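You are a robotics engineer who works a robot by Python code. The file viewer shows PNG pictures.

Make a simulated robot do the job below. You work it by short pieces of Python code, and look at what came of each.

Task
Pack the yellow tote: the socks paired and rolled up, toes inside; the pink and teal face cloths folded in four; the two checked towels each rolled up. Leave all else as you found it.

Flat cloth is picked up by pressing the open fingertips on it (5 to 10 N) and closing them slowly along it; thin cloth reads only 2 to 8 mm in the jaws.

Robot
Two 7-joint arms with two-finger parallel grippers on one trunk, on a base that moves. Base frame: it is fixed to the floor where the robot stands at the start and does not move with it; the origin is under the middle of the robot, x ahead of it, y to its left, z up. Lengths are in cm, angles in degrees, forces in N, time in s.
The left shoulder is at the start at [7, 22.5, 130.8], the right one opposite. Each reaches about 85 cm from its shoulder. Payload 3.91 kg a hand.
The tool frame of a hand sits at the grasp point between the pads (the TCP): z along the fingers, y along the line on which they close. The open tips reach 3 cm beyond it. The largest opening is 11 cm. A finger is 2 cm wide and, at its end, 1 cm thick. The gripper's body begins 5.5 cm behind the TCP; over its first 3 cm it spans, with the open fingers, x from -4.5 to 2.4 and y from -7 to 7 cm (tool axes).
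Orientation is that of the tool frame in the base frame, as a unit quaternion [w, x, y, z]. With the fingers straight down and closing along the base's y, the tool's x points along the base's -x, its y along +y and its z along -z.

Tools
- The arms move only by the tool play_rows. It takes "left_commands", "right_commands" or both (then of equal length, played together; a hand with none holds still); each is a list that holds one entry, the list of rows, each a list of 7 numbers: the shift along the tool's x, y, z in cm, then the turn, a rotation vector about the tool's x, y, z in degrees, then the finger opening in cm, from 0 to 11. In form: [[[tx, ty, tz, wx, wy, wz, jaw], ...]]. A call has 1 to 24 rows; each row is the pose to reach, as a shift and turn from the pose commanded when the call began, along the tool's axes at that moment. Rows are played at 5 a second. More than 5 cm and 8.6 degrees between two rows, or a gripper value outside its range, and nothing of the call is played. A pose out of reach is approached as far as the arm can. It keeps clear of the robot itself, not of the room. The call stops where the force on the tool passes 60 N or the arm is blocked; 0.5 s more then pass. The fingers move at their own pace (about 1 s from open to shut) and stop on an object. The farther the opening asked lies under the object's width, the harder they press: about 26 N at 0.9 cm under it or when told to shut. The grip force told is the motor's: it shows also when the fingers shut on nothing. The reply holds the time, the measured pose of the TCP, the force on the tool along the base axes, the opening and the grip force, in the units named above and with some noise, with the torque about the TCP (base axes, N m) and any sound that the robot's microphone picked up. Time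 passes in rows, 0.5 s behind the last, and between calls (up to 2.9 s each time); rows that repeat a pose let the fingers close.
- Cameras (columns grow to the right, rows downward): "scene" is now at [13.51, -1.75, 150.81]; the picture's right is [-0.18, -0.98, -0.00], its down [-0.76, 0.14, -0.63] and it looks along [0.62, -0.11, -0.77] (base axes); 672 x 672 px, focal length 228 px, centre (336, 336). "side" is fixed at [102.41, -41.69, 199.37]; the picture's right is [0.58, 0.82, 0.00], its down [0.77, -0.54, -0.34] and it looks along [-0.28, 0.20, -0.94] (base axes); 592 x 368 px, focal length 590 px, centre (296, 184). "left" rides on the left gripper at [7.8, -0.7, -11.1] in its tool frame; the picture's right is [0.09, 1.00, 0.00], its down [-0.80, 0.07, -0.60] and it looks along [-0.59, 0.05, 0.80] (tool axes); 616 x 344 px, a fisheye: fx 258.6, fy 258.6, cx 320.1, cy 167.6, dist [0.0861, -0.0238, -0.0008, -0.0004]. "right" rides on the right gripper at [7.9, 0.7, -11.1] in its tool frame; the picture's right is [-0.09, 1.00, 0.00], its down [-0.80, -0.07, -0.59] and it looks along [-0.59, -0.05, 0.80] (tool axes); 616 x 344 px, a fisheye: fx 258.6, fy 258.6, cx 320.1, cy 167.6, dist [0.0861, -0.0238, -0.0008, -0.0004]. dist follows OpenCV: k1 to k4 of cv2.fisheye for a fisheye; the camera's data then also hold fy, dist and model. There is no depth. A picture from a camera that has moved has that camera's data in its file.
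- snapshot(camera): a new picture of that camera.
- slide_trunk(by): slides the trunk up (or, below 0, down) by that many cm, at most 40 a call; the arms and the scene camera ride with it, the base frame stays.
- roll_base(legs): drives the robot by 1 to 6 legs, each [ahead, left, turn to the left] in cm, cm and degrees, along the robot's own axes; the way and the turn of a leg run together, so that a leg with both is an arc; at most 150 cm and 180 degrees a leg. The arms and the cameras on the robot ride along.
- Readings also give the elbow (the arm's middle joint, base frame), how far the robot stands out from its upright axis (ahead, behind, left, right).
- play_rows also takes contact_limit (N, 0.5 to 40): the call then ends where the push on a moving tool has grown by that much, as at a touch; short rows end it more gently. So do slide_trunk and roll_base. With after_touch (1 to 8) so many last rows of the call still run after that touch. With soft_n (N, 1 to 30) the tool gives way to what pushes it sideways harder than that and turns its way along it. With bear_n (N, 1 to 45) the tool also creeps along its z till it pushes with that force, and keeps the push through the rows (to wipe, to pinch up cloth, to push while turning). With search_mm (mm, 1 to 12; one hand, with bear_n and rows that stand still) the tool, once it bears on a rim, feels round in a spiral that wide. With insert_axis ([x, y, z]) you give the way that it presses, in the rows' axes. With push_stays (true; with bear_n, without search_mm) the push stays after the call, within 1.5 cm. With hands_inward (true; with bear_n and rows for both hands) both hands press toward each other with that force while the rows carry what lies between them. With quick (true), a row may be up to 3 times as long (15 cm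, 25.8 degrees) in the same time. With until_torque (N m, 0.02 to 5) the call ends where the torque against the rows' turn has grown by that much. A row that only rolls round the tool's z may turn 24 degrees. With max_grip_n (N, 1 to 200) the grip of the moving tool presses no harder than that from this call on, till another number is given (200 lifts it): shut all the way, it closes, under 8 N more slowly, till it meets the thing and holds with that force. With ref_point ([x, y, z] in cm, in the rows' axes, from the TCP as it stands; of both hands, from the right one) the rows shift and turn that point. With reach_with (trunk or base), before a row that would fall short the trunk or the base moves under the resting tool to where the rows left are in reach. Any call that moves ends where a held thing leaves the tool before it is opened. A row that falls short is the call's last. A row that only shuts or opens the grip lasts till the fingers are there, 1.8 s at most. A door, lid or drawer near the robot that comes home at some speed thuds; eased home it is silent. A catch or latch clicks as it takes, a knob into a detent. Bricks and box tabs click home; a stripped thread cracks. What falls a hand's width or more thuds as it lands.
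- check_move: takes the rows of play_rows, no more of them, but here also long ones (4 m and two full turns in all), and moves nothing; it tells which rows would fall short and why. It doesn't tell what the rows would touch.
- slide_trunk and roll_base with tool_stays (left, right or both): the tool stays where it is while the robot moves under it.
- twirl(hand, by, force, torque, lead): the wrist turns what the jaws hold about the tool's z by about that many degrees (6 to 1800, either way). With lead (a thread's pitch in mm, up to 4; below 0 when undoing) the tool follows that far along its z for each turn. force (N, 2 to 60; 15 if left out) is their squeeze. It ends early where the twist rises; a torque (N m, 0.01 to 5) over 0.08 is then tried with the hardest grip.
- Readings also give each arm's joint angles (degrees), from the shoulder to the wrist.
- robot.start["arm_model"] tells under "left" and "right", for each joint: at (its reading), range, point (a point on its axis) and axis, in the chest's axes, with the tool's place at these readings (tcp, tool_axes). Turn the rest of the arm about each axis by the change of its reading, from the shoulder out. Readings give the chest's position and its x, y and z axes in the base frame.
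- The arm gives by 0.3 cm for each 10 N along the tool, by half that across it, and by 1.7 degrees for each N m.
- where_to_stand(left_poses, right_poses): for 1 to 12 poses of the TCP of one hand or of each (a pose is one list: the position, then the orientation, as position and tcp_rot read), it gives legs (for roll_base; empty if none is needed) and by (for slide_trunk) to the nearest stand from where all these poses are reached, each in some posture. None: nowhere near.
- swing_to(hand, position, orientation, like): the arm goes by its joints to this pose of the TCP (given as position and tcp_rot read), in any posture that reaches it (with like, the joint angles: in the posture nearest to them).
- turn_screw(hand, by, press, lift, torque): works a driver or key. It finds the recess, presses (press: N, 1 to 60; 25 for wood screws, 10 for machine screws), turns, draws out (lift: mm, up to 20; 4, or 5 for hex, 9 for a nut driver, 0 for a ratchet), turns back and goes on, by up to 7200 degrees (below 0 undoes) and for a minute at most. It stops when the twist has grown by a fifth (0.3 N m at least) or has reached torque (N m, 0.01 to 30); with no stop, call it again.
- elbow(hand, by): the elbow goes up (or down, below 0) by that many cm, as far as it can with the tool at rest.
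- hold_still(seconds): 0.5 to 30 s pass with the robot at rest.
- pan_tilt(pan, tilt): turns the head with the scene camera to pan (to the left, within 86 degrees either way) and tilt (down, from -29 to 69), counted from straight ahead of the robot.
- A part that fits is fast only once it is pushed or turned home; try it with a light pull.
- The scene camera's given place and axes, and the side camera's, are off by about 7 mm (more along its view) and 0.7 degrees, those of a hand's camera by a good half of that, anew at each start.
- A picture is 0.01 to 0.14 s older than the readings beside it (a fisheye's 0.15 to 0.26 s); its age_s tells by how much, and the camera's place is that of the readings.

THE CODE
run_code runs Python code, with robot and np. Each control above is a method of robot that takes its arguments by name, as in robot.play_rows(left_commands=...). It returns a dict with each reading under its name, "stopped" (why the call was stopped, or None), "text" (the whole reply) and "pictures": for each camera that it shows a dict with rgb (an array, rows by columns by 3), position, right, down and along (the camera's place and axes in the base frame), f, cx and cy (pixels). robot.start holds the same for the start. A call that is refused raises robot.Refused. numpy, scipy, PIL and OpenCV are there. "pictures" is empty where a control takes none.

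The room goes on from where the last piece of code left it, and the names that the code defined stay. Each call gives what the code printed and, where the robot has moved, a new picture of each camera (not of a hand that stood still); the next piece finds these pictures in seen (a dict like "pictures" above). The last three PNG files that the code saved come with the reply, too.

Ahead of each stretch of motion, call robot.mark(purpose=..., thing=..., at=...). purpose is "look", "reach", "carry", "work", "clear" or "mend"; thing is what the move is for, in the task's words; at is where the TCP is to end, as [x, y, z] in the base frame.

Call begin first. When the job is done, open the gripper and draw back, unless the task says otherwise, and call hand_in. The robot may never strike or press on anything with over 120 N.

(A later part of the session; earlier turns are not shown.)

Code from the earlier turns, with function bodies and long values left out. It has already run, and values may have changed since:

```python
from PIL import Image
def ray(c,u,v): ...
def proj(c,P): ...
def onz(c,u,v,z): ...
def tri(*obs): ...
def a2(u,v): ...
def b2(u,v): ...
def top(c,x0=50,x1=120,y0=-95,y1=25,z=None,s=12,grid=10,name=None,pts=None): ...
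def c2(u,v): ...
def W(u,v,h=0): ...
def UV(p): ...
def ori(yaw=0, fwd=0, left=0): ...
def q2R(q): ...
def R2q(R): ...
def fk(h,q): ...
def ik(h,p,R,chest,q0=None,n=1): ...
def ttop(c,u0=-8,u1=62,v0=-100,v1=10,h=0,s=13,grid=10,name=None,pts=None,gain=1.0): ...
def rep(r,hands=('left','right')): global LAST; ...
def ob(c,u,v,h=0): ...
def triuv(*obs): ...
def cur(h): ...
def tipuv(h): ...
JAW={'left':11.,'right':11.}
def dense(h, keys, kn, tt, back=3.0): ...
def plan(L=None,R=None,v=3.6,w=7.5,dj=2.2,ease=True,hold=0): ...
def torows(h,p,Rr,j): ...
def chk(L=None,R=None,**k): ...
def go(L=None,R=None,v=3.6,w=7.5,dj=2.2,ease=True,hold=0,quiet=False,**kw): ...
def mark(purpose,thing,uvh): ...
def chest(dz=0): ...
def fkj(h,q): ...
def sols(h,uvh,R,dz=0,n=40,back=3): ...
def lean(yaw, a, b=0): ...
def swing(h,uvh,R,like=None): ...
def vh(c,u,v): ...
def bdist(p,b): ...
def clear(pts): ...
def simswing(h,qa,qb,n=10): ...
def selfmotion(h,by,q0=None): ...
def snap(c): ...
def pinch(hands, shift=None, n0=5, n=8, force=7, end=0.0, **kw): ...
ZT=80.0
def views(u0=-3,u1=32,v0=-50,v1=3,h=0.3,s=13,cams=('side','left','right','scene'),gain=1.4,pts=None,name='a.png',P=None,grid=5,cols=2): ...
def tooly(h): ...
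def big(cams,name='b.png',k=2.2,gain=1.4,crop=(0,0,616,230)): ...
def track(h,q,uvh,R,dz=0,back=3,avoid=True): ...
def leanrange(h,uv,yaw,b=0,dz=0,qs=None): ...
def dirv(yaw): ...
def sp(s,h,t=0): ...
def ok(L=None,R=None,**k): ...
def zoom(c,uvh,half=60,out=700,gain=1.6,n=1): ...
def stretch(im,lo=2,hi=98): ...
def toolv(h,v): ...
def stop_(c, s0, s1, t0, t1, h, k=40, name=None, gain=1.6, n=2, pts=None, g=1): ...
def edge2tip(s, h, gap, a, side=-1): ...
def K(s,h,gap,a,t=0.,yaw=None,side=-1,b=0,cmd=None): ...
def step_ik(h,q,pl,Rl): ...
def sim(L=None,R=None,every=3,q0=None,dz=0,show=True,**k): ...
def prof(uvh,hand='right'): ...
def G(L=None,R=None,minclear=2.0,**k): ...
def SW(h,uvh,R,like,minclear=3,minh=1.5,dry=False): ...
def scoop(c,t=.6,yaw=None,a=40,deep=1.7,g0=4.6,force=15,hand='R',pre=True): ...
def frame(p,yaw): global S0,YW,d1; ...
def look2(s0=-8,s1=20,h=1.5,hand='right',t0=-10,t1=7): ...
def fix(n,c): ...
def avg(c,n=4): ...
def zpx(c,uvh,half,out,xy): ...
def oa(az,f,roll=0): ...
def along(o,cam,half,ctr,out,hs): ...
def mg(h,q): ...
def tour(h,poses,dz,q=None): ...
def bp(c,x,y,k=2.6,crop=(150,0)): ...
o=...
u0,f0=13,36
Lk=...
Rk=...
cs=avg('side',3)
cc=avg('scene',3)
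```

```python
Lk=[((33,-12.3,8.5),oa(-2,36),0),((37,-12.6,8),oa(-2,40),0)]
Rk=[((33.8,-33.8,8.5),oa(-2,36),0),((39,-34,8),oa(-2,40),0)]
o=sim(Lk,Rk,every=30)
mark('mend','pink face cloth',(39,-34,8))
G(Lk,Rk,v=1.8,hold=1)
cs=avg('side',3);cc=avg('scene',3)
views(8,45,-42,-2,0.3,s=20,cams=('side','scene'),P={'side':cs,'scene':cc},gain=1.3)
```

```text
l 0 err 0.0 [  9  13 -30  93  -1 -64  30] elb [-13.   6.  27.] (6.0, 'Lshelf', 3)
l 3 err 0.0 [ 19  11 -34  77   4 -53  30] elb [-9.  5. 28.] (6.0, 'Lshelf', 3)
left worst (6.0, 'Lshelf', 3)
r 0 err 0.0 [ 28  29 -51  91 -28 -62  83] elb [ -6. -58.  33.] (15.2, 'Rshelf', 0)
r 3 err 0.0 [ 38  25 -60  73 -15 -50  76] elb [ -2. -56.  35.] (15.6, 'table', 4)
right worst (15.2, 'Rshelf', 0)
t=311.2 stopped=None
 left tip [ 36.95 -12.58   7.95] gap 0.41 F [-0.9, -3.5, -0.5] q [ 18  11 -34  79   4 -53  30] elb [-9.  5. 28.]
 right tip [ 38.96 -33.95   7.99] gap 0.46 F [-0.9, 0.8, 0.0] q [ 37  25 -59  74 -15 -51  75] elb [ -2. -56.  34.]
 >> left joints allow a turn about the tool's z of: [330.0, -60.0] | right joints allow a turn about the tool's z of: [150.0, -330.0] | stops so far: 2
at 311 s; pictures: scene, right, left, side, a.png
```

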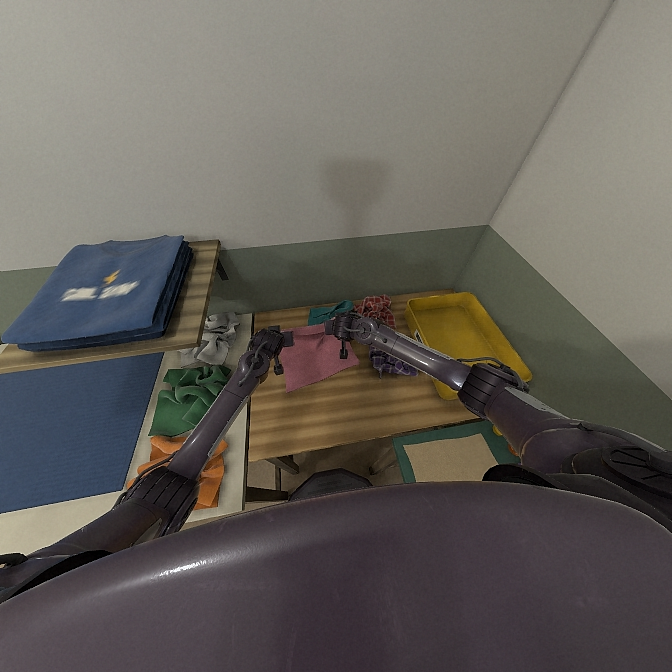

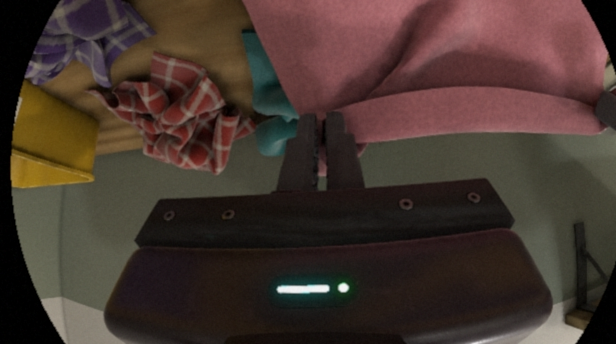

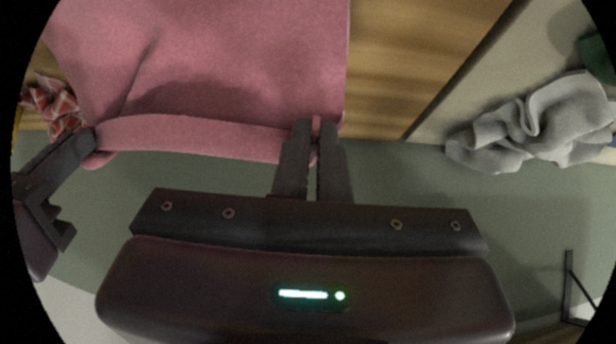

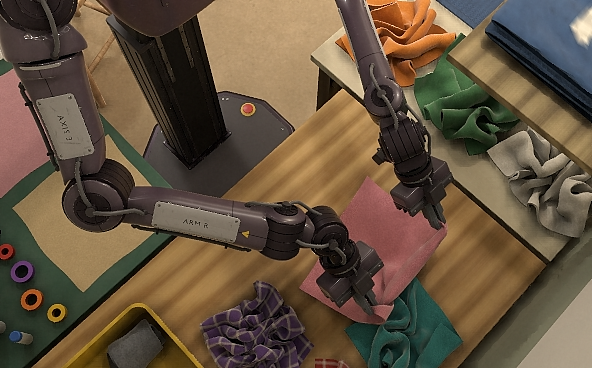

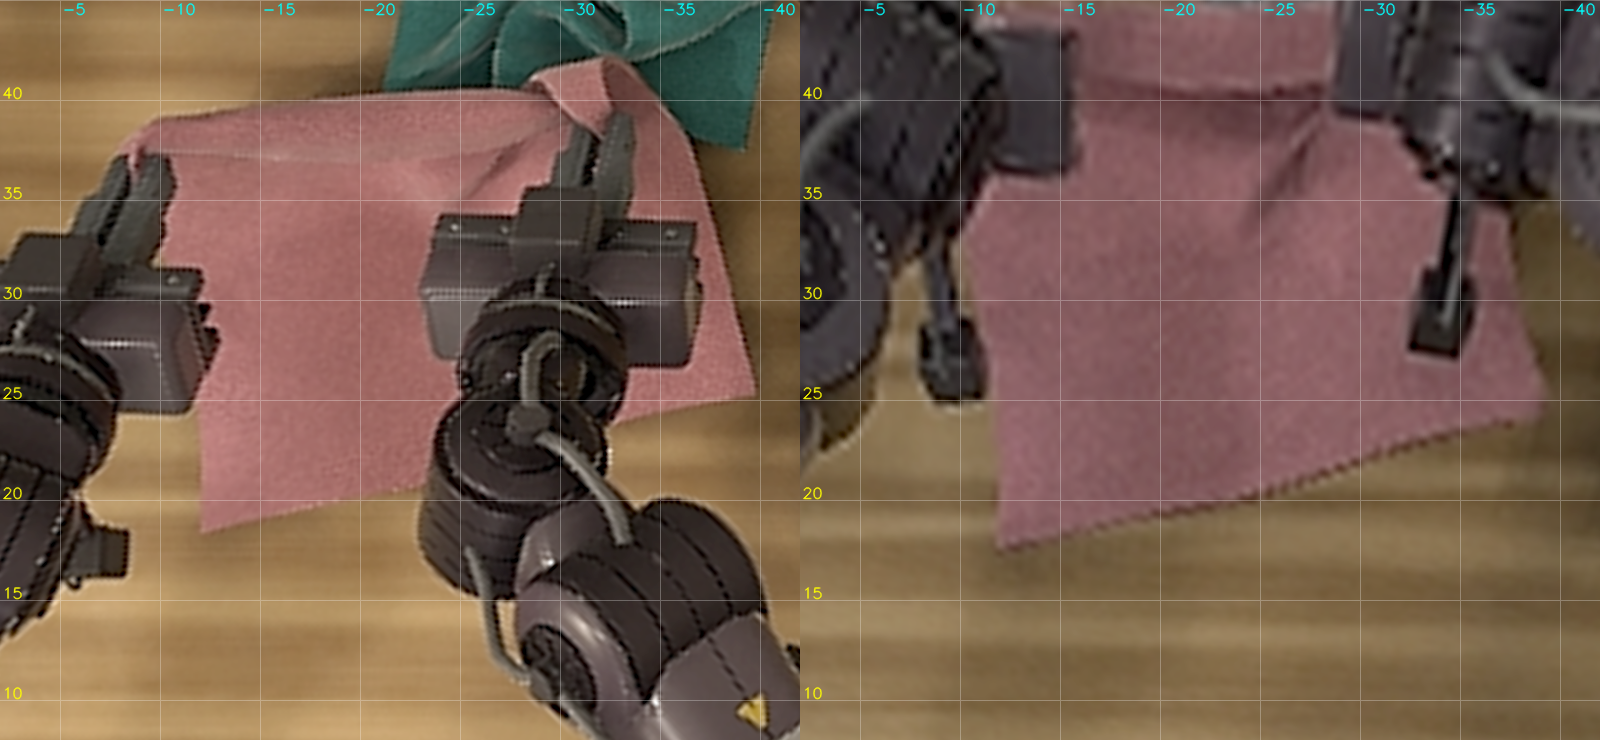

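```python
A=np.array([18.4,-12.0,0]);B=np.array([25.2,-39.7,0]);e=(A-B)/np.linalg.norm(A-B);n_=np.array([e[1],-e[0],0]);az=np.degrees(np.arctan2(n_[1],n_[0]));print(az)
TL=A-3.4*e+1.3*n_;TR=B+3.5*e+1.1*n_;Z=np.array([0,0,1.])
Lk=[(TL+d*n_+h*Z,oa(a,f),0) for d,h,a,f in ((12,10,2,36),(6,9,5,32),(1.8,5.5,8,28),(.3,3,8,26))]
Rk=[(TR+d*n_+h*Z,oa(a,f),0) for d,h,a,f in ((10.5,10,4,33),(5.5,9,9,24),(1.8,5.5,az,15),(.3,3,az,11))]
print(ok(Lk,Rk,v=2));o=sim(Lk,Rk,every=4,v=2)
mark('work','pink face cloth',TR+Z)
G(Lk,Rk,v=2,hold=1)
views(10,45,-45,-4,0.5,s=18,gain=1.3)
```

```text
13.792640431054254
11 rows: every row is in reach
l 0 err 0.0 [ 17  11 -34  80   5 -56  30] elb [-9.  5. 28.] (6.1, 'Lshelf', 3)
l 4 err 0.0 [ 10  16 -39  95  13 -68  33] elb [-13.   7.  27.] (9.4, 'Lshelf', 3)
l 8 err 0.0 [  7  17 -47  96  20 -71  37] elb [-15.   8.  27.] (13.9, 'Lshelf', 3)
l 10 err 0.0 [  6  16 -47  93  20 -70  37] elb [-16.   7.  27.] (12.8, 'table', 4)
left worst (6.1, 'Lshelf', 3)
r 0 err 0.0 [ 37  25 -57  75 -19 -52  75] elb [ -2. -56.  34.] (16.5, 'table', 4)
r 4 err 0.0 [ 31  26 -43  83 -45 -56  80] elb [ -4. -57.  33.] (17.0, 'Rshelf', 0)
r 8 err 0.0 [ 29  24 -38  78 -64 -56  82] elb [ -4. -56.  32.] (16.4, 'table', 4)
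r 10 err 0.0 [ 29  22 -39  74 -64 -55  82] elb [ -4. -55.  32.] (14.2, 'table', 4)
right worst (14.2, 'table', 4)
t=314.4 stopped=None
 left tip [ 20.74 -14.98   2.95] gap 0.41 F [0.2, -2.3, 0.8] q [  5  16 -47  94  20 -69  37] elb [-16.   7.  27.]
 right tip [ 25.85 -35.91   3.07] gap 0.46 F [0.6, -0.1, -0.6] q [ 30  23 -40  74 -65 -54  83] elb [ -4. -55.  32.]
 >> left joints allow a turn about the tool's z of: [360.0, -90.0] | right joints allow a turn about the tool's z of: [200.0, -320.0] | stops so far: 2
at 314 s; pictures: scene, right, left, side, a.png
```

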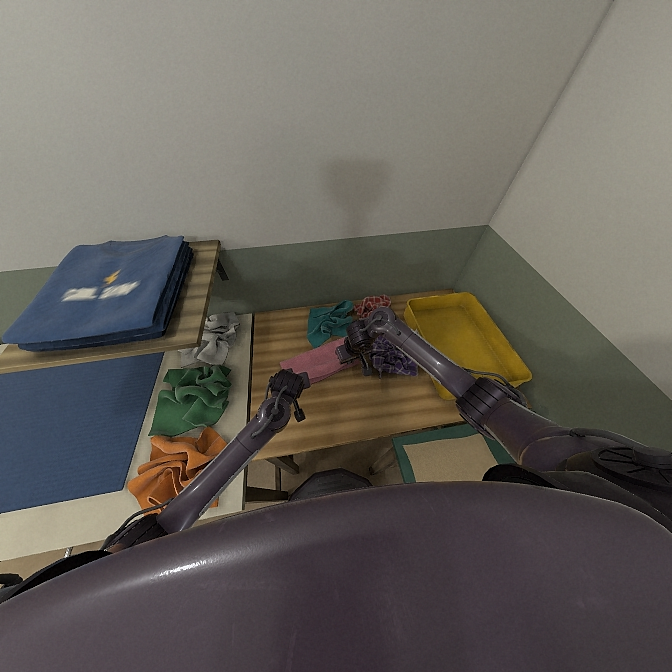

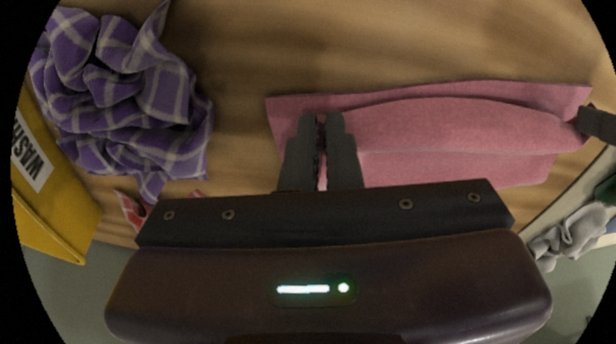

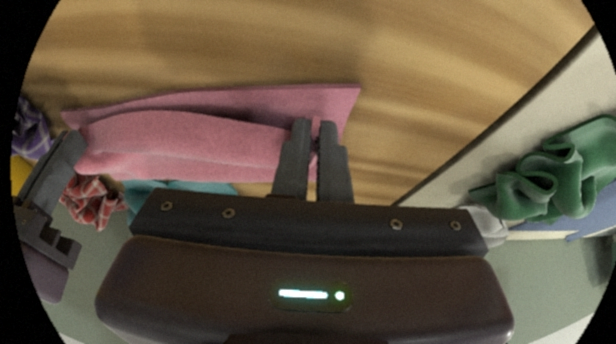

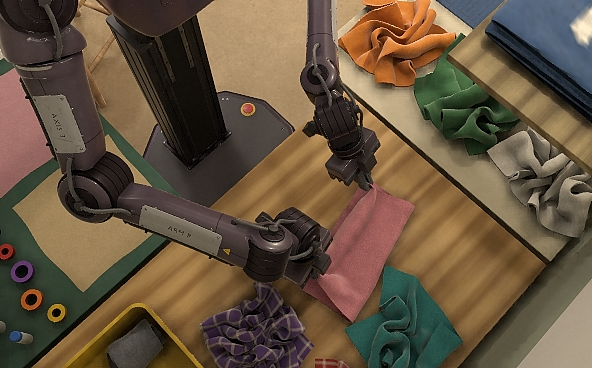

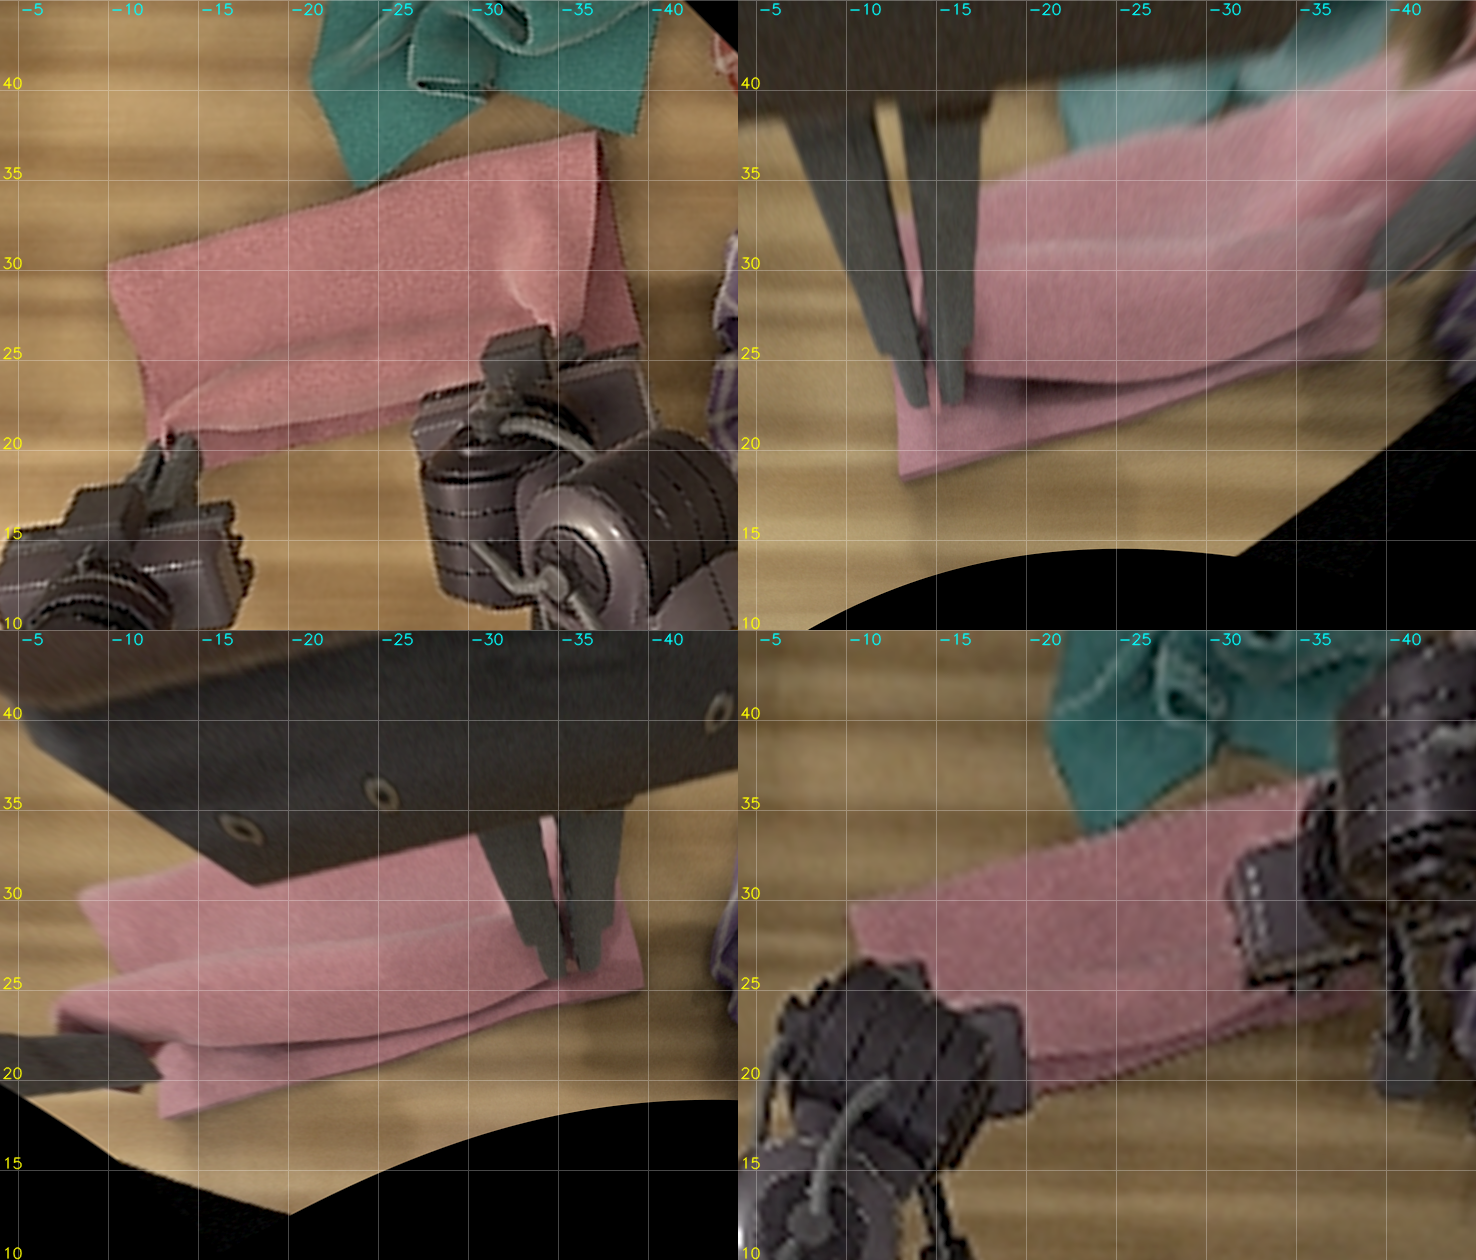

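```python
TL2=TL+.3*e-.3*n_;TR2=TR-.2*n_
RL=oa(10,24);RR=oa(az,8)
G([(TL2+1.35*Z,RL,0)],[(TR2+1.05*Z,RR,0)],v=1.2,quiet=True)
mark('clear','pink face cloth',TR+7*Z)
G([(TL2+1.45*Z+1.5*e,None,3.6)],[(TR2+1.15*Z-1.5*e,None,3.6)],dj=1.0,ease=False,hold=1,quiet=True)
G([(TL2+4*Z+2*e-1*n_,None,3.6),(TL2+8*Z+5*e-2*n_,None,3.6)],[(TR2+4*Z-2*e-.5*n_,None,3.6),(TR2+8*Z-3*e-1*n_,oa(az,14),3.6)],v=3)
views(10,45,-45,-4,0.5,s=18,gain=1.3)
```

```text
t=318.8 stopped=None
 left tip [ 16.91 -10.37   7.98] gap 3.57 F [0.8, -1.9, 1.1] q [ -3  23 -40 111  20 -78  34] elb [-20.  11.  28.]
 right tip [ 24.81 -39.21   8.  ] gap 3.60 F [-0.2, 1.2, -1.4] q [ 27  29 -33  86 -75 -55  91] elb [ -6. -58.  33.]
 >> left joints allow a turn about the tool's z of: [360.0, -130.0] | right joints allow a turn about the tool's z of: [230.0, -310.0] | stops so far: 2
at 319 s; pictures: scene, right, left, side, a.png
```

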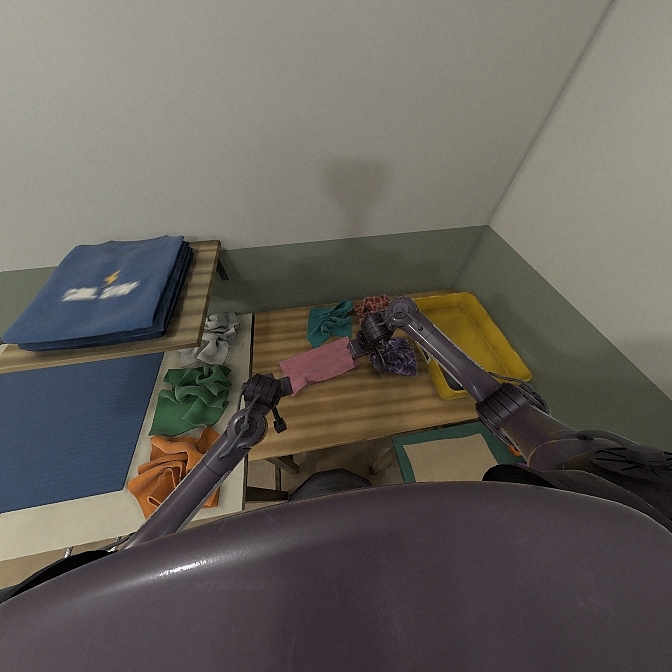

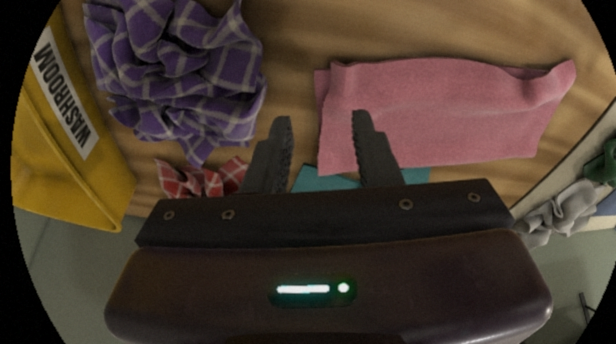

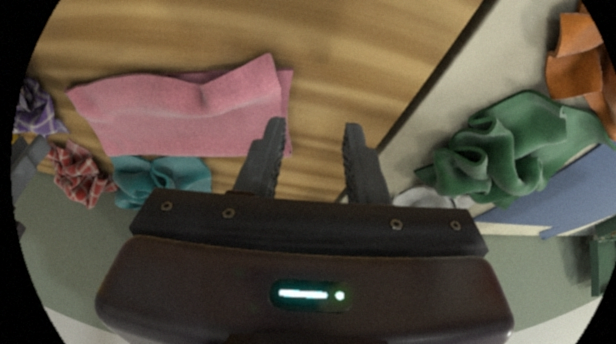

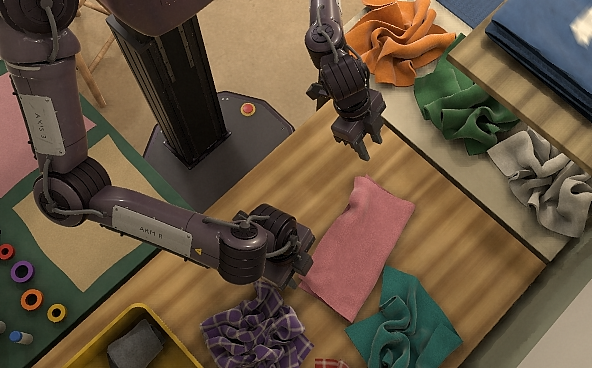

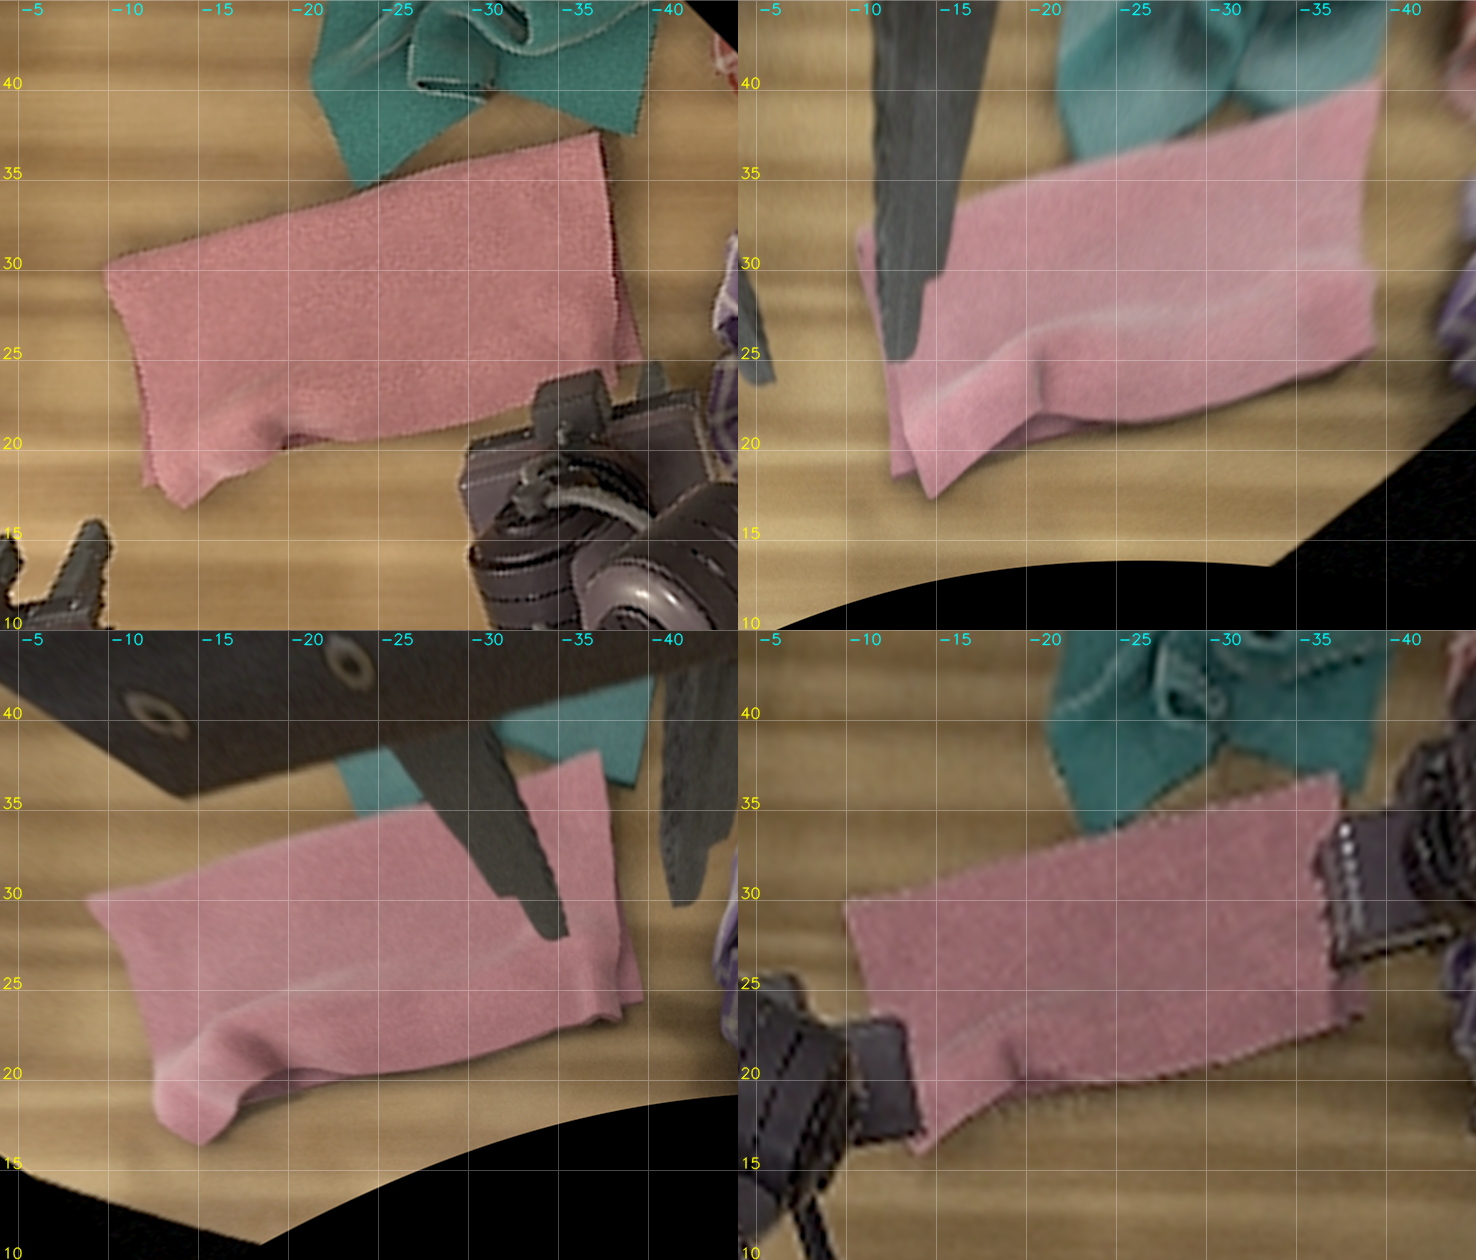

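```python
C=np.array([27.4,-24.6,0]);azp=14.5
Rk=[(C-4*e+5.5*Z,oa(azp,10),5.6),(C+1.5*Z,oa(azp,8),5.6)]
print(ok(None,Rk));o=sim(None,Rk,every=4)
Rall=Rk+[(C+9*Z,oa(azp,14),0),(C+18*Z+[0,-4,0],oa(0,24),0),((33,-48,23),lean(-50,28,12),0),((39,-70,22),lean(-90,48),0),((40,-71.5,13),lean(-90,52),0),((34,-71.5,2),lean(-90,40),0)]
print(ok(None,Rall));o=sim(None,Rall,every=3)
```

```text
6 rows: every row is in reach
r 0 err 0.0 [ 29  26 -35  82 -75 -56  90] elb [ -5. -57.  33.] (16.5, 'Rshelf', 0)
r 4 err 0.0 [ 39   6 -46  55 -60 -58  82] elb [  0. -47.  34.] (14.1, 'table', 4)
r 5 err 0.0 [ 40   5 -47  52 -57 -57  81] elb [  0. -46.  34.] (12.8, 'table', 4)
right worst (12.8, 'table', 4)
31 rows: every row is in reach
r 0 err 0.0 [ 30  26 -35  82 -75 -56  90] elb [ -5. -57.  33.] (16.6, 'Rshelf', 0)
r 3 err 0.0 [ 39  10 -43  61 -65 -59  85] elb [  0. -48.  34.] (16.2, 'table', 4)
r 6 err 0.0 [ 38   8 -44  64 -64 -61  87] elb [ -0. -47.  33.] (16.9, 'table', 4)
r 9 err 0.0 [ 26   0 -19  85 -84 -86  99] elb [ -5. -44.  30.] (22.5, 'Rshelf', 0)
r 12 err 0.0 [ 18  -7   1  98 -77 -94  91] elb [ -9. -41.  28.] (22.2, 'table', 1)
r 15 err 0.0 [ 11  -7   3 106  -4 -91  37] elb [-12. -41.  27.] (21.2, 'table', 1)
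r 18 err 3.1 [ 24  -9  15  98  52 -87  -9] elb [ -6. -41.  30.] (23.6, 'table', 1)
r 21 err 0.0 [ 29 -11  45  92 -22 -78  52] elb [ -4. -40.  31.] (22.4, 'tote', 4)
r 24 err 0.0 [ 36  -4  58  76 -21 -64  52] elb [ -1. -44.  32.] (16.4, 'Rwall', 3)
r 27 err 0.0 [ 34   1  62  57 -22 -49  46] elb [ -2. -47.  32.] (7.7, 'tote', 4)
r 30 err 0.0 [ 29   3  60  54 -17 -49  44] elb [ -5. -48.  30.] (2.0, 'tote', 4)
right worst (2.0, 'tote', 4)
at 319 s; pictures: scene, side
```

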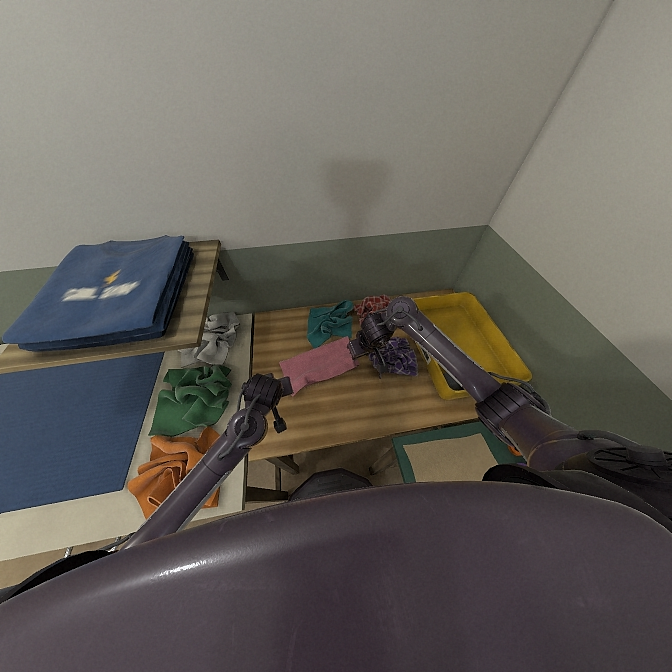

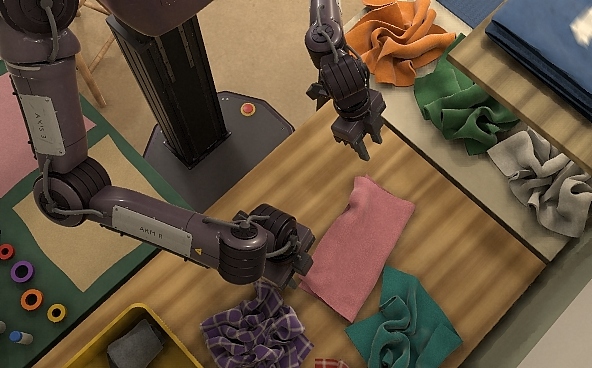

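```python
def pinch2(hands,shift=None,n0=3,n=7,force=7,end=0.,g1=.5,**kw):
    cmd={}
    for h in hands:
        g=JAW[h];s=(shift or {}).get(h,0)
        rows=[[0,0,0,0,0,0,g]]*n0
        for i in range(1,n+1):
            gi=g+(end-g)*i/n
            rows=rows+[[round(.06*(i%2),3),round(s*(g-max(gi,g1))/2,3),0,0,0,0,round(gi,2)]]
        rows=rows+[rows[-1]]*2
        cmd[h+'_commands']=[rows];JAW[h]=end
    return rep(robot.play_rows(**cmd,bear_n=force,**kw),tuple(hands))
mark('reach','pink face cloth',C+Z)
G(R=Rk,v=3.2,quiet=True)
pinch2(['right'],n0=4,n=9,force=8)
a=stretch(zoom('right',C+Z,130,out=750,n=1),1,99);b=zoom('side',C+Z,90,out=750,gain=1.3)
Image.fromarray(np.hstack([a,b])).save('a.png')
```

```text
t=326.3 stopped=None
 right tip [ 27.82 -24.46   0.7 ] gap 0.99 F [-1.1, 0.1, 7.7] q [ 39   4 -48  51 -54 -56  78] elb [  0. -46.  34.]
 >> right joints allow a turn about the tool's z of: [140.0, -320.0] | stops so far: 2
at 326 s; pictures: scene, right, side, a.png
```

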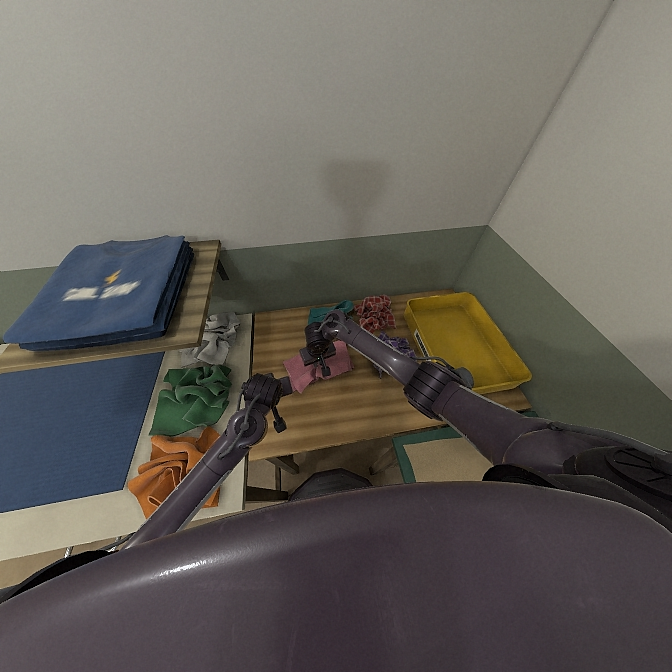

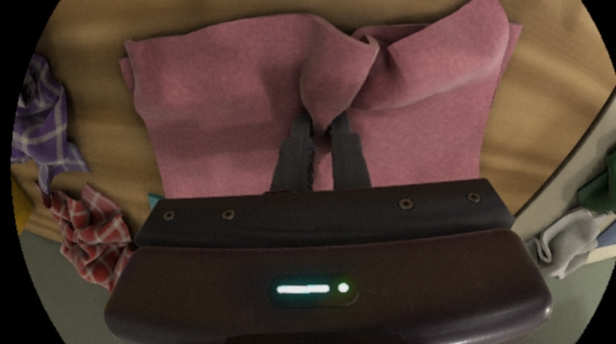

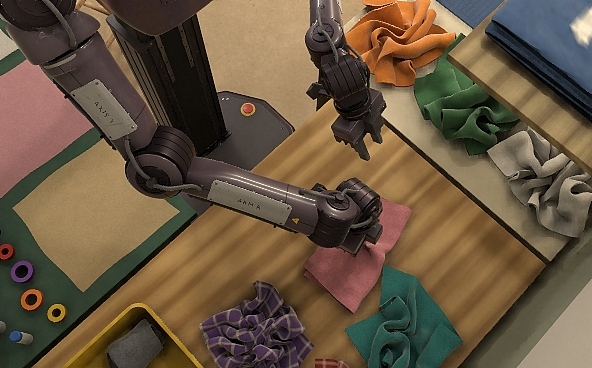

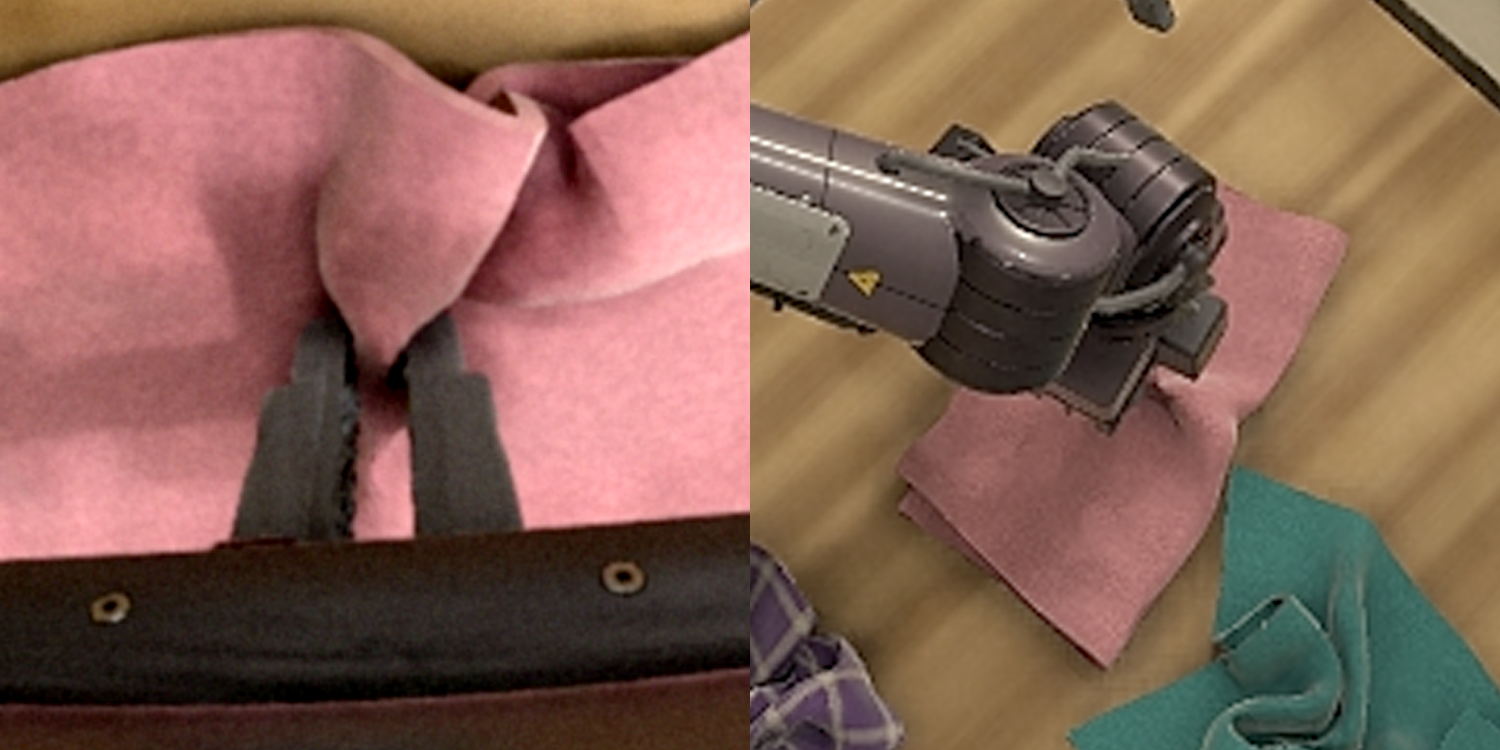

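```python
Rk=[(C+8*Z,ori(azp,10),0),((28.5,-27,17.5),ori(2,24),0)]
o=sim(None,Rk,every=2,v=2.6)
mark('carry','pink face cloth',(34,-71.5,2))
G(R=Rk,v=2.6,hold=1)
a=stretch(zoom('scene',(28,-26,10),60,out=600,n=2),1,99);b=zoom('side',(29,-26,10),70,out=600,gain=1.3);c=stretch(zoom('left',(29,-26,8),100,out=600,n=2),1,99)
Image.fromarray(np.hstack([a,b,c])).save('a.png')
```

```text
r 0 err 0.0 [ 39   5 -46  53 -57 -58  80] elb [  0. -46.  34.] (13.3, 'table', 4)
r 2 err 0.0 [ 39   5 -41  61 -69 -66  89] elb [  0. -46.  34.] (18.1, 'table', 4)
r 4 err 0.0 [ 37   4 -34  70 -81 -73 100] elb [ -0. -46.  33.] (21.2, 'Lshelf', 3)
r 6 err 0.0 [ 31   3 -26  83 -84 -83 105] elb [ -3. -46.  31.] (22.4, 'Rshelf', 0)
r 7 err 0.0 [ 30   4 -25  85 -84 -84 107] elb [ -3. -46.  31.] (22.2, 'Rshelf', 0)
right worst (13.3, 'table', 4)
t=328.4 stopped=None
 right tip [ 28.44 -27.07  17.1 ] gap 0.93 F [-1.0, 0.7, -0.7] q [ 27   3 -23  88 -78 -86  99] elb [ -5. -46.  30.]
 >> right joints allow a turn about the tool's z of: [220.0, -280.0] | stops so far: 2
at 330 s; pictures: scene, right, side, a.png
```

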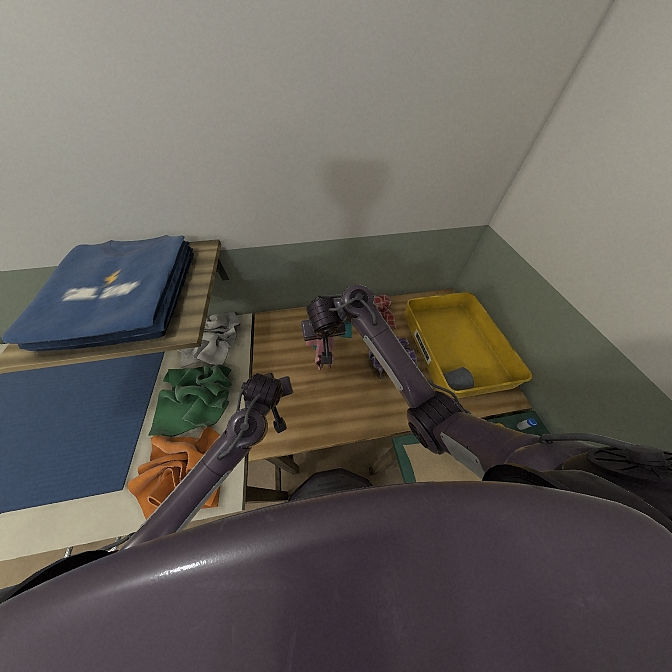

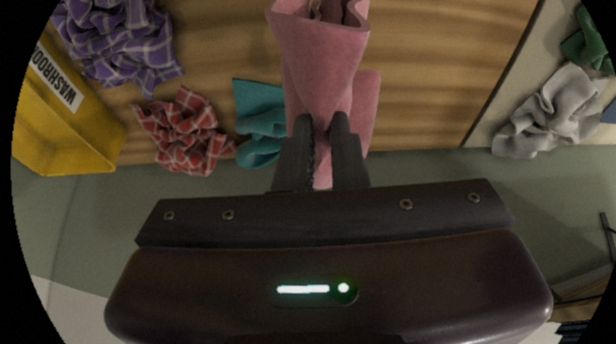

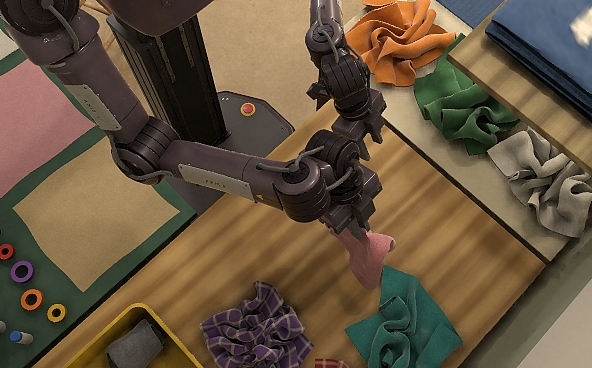

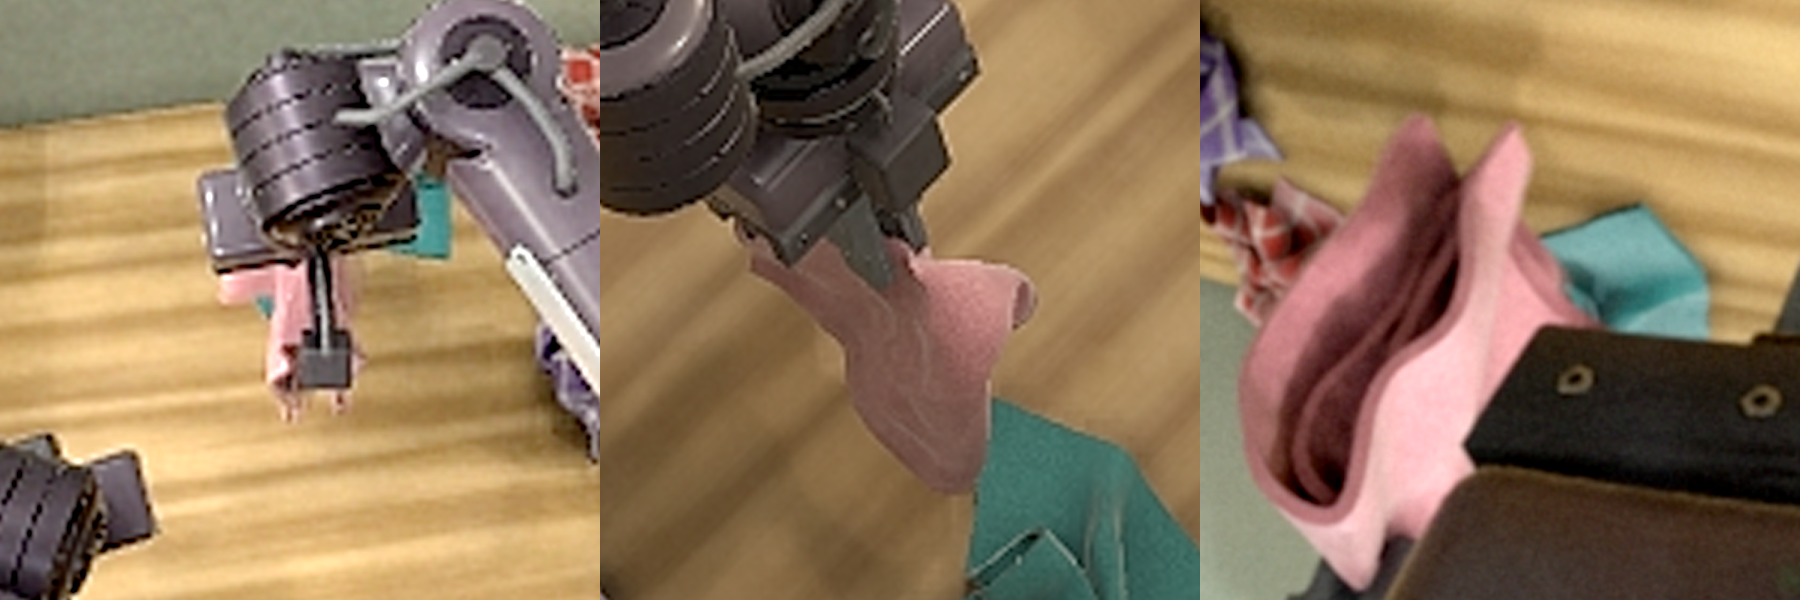

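```python
Rk=[((32,-37,21),ori(-22,37,3),0),((36.5,-55,22),ori(-58,45,-5),0),((39,-70,21),ori(-86,50,-3),0),((39,-71.5,16),ori(-90,52),0)]
print(ok(None,Rk));o=sim(None,Rk,every=2)
```

```text
16 rows: every row is in reach
r 0 err 0.0 [ 27   6 -23  90 -75 -83 101] elb [ -5. -47.  30.] (21.3, 'Rshelf', 0)
r 2 err 0.0 [ 24  17 -23  99 -65 -74 105] elb [ -6. -53.  30.] (17.8, 'Rshelf', 0)
r 4 err 0.0 [ 20  28 -20 104 -52 -65 107] elb [ -9. -58.  31.] (13.2, 'Rshelf', 1)
r 6 err 0.0 [ 16  33 -14 103 -45 -60 111] elb [-11. -61.  32.] (10.1, 'Rshelf', 1)
r 8 err 0.0 [ 13  35  -8  99 -39 -55 114] elb [-12. -62.  32.] (8.2, 'Rshelf', 1)
r 10 err 0.0 [ 12  36   1  93 -40 -47 118] elb [-13. -62.  33.] (7.5, 'Rshelf', 1)
r 12 err 0.0 [ 13  35   9  83 -41 -39 121] elb [-12. -62.  33.] (8.0, 'Rshelf', 1)
r 14 err 0.0 [ 14  33  14  71 -39 -28 120] elb [-12. -62.  32.] (8.8, 'Rshelf', 1)
r 15 err 0.0 [ 14  33  13  68 -38 -26 119] elb [-11. -61.  32.] (9.0, 'Rshelf', 1)
right worst (7.5, 'Rshelf', 1)
at 331 s; pictures: scene, side
```

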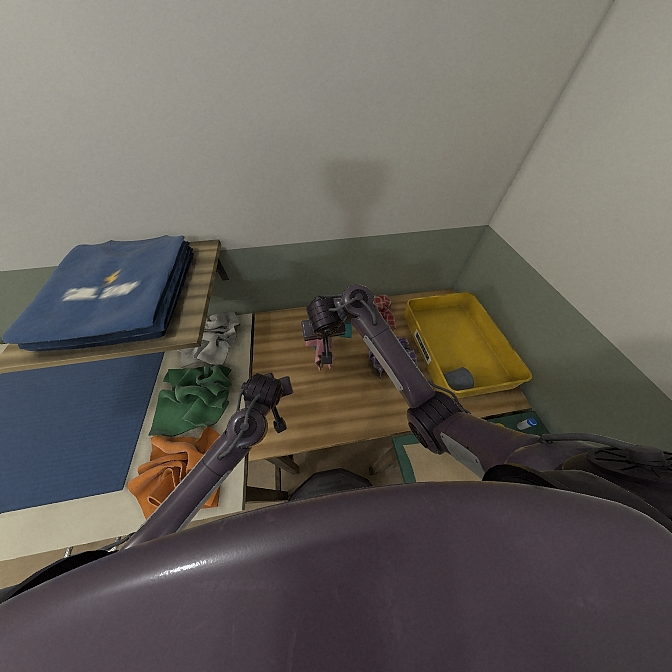

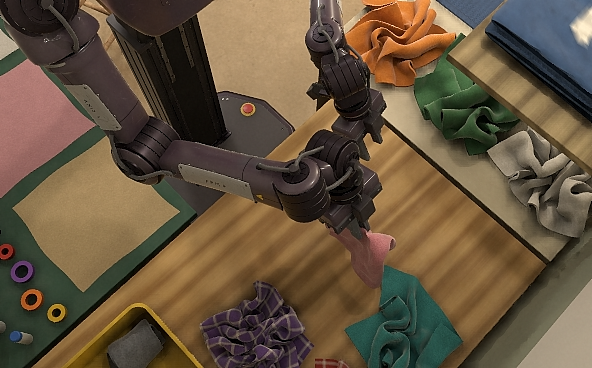

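```python
Rk=[((32,-37,22),ori(-22,37,3),0),((36.5,-55,23.5),ori(-58,45,-5),0),((38.5,-69.5,22),ori(-86,50,-3),0),((38.5,-71.5,16),ori(-90,52),0)]
G(R=Rk,v=3.4,hold=2)
a=stretch(zoom('scene',(40,-72,8),60,out=750,n=3),1,99)
Image.fromarray(a).save('a.png')
big(['right'],name='b.png',k=2.2,crop=(0,0,616,344))
```

```text
t=335.8 stopped=None
 right tip [ 38.55 -71.56  15.99] gap 0.81 F [-0.7, 1.1, 0.7] q [ 14  25  24  70 -40 -32 109] elb [-11. -58.  30.]
 >> right joints allow a turn about the tool's z of: [260.0, -350.0] | stops so far: 2
at 336 s; pictures: scene, right, side, a.png, b.png
```

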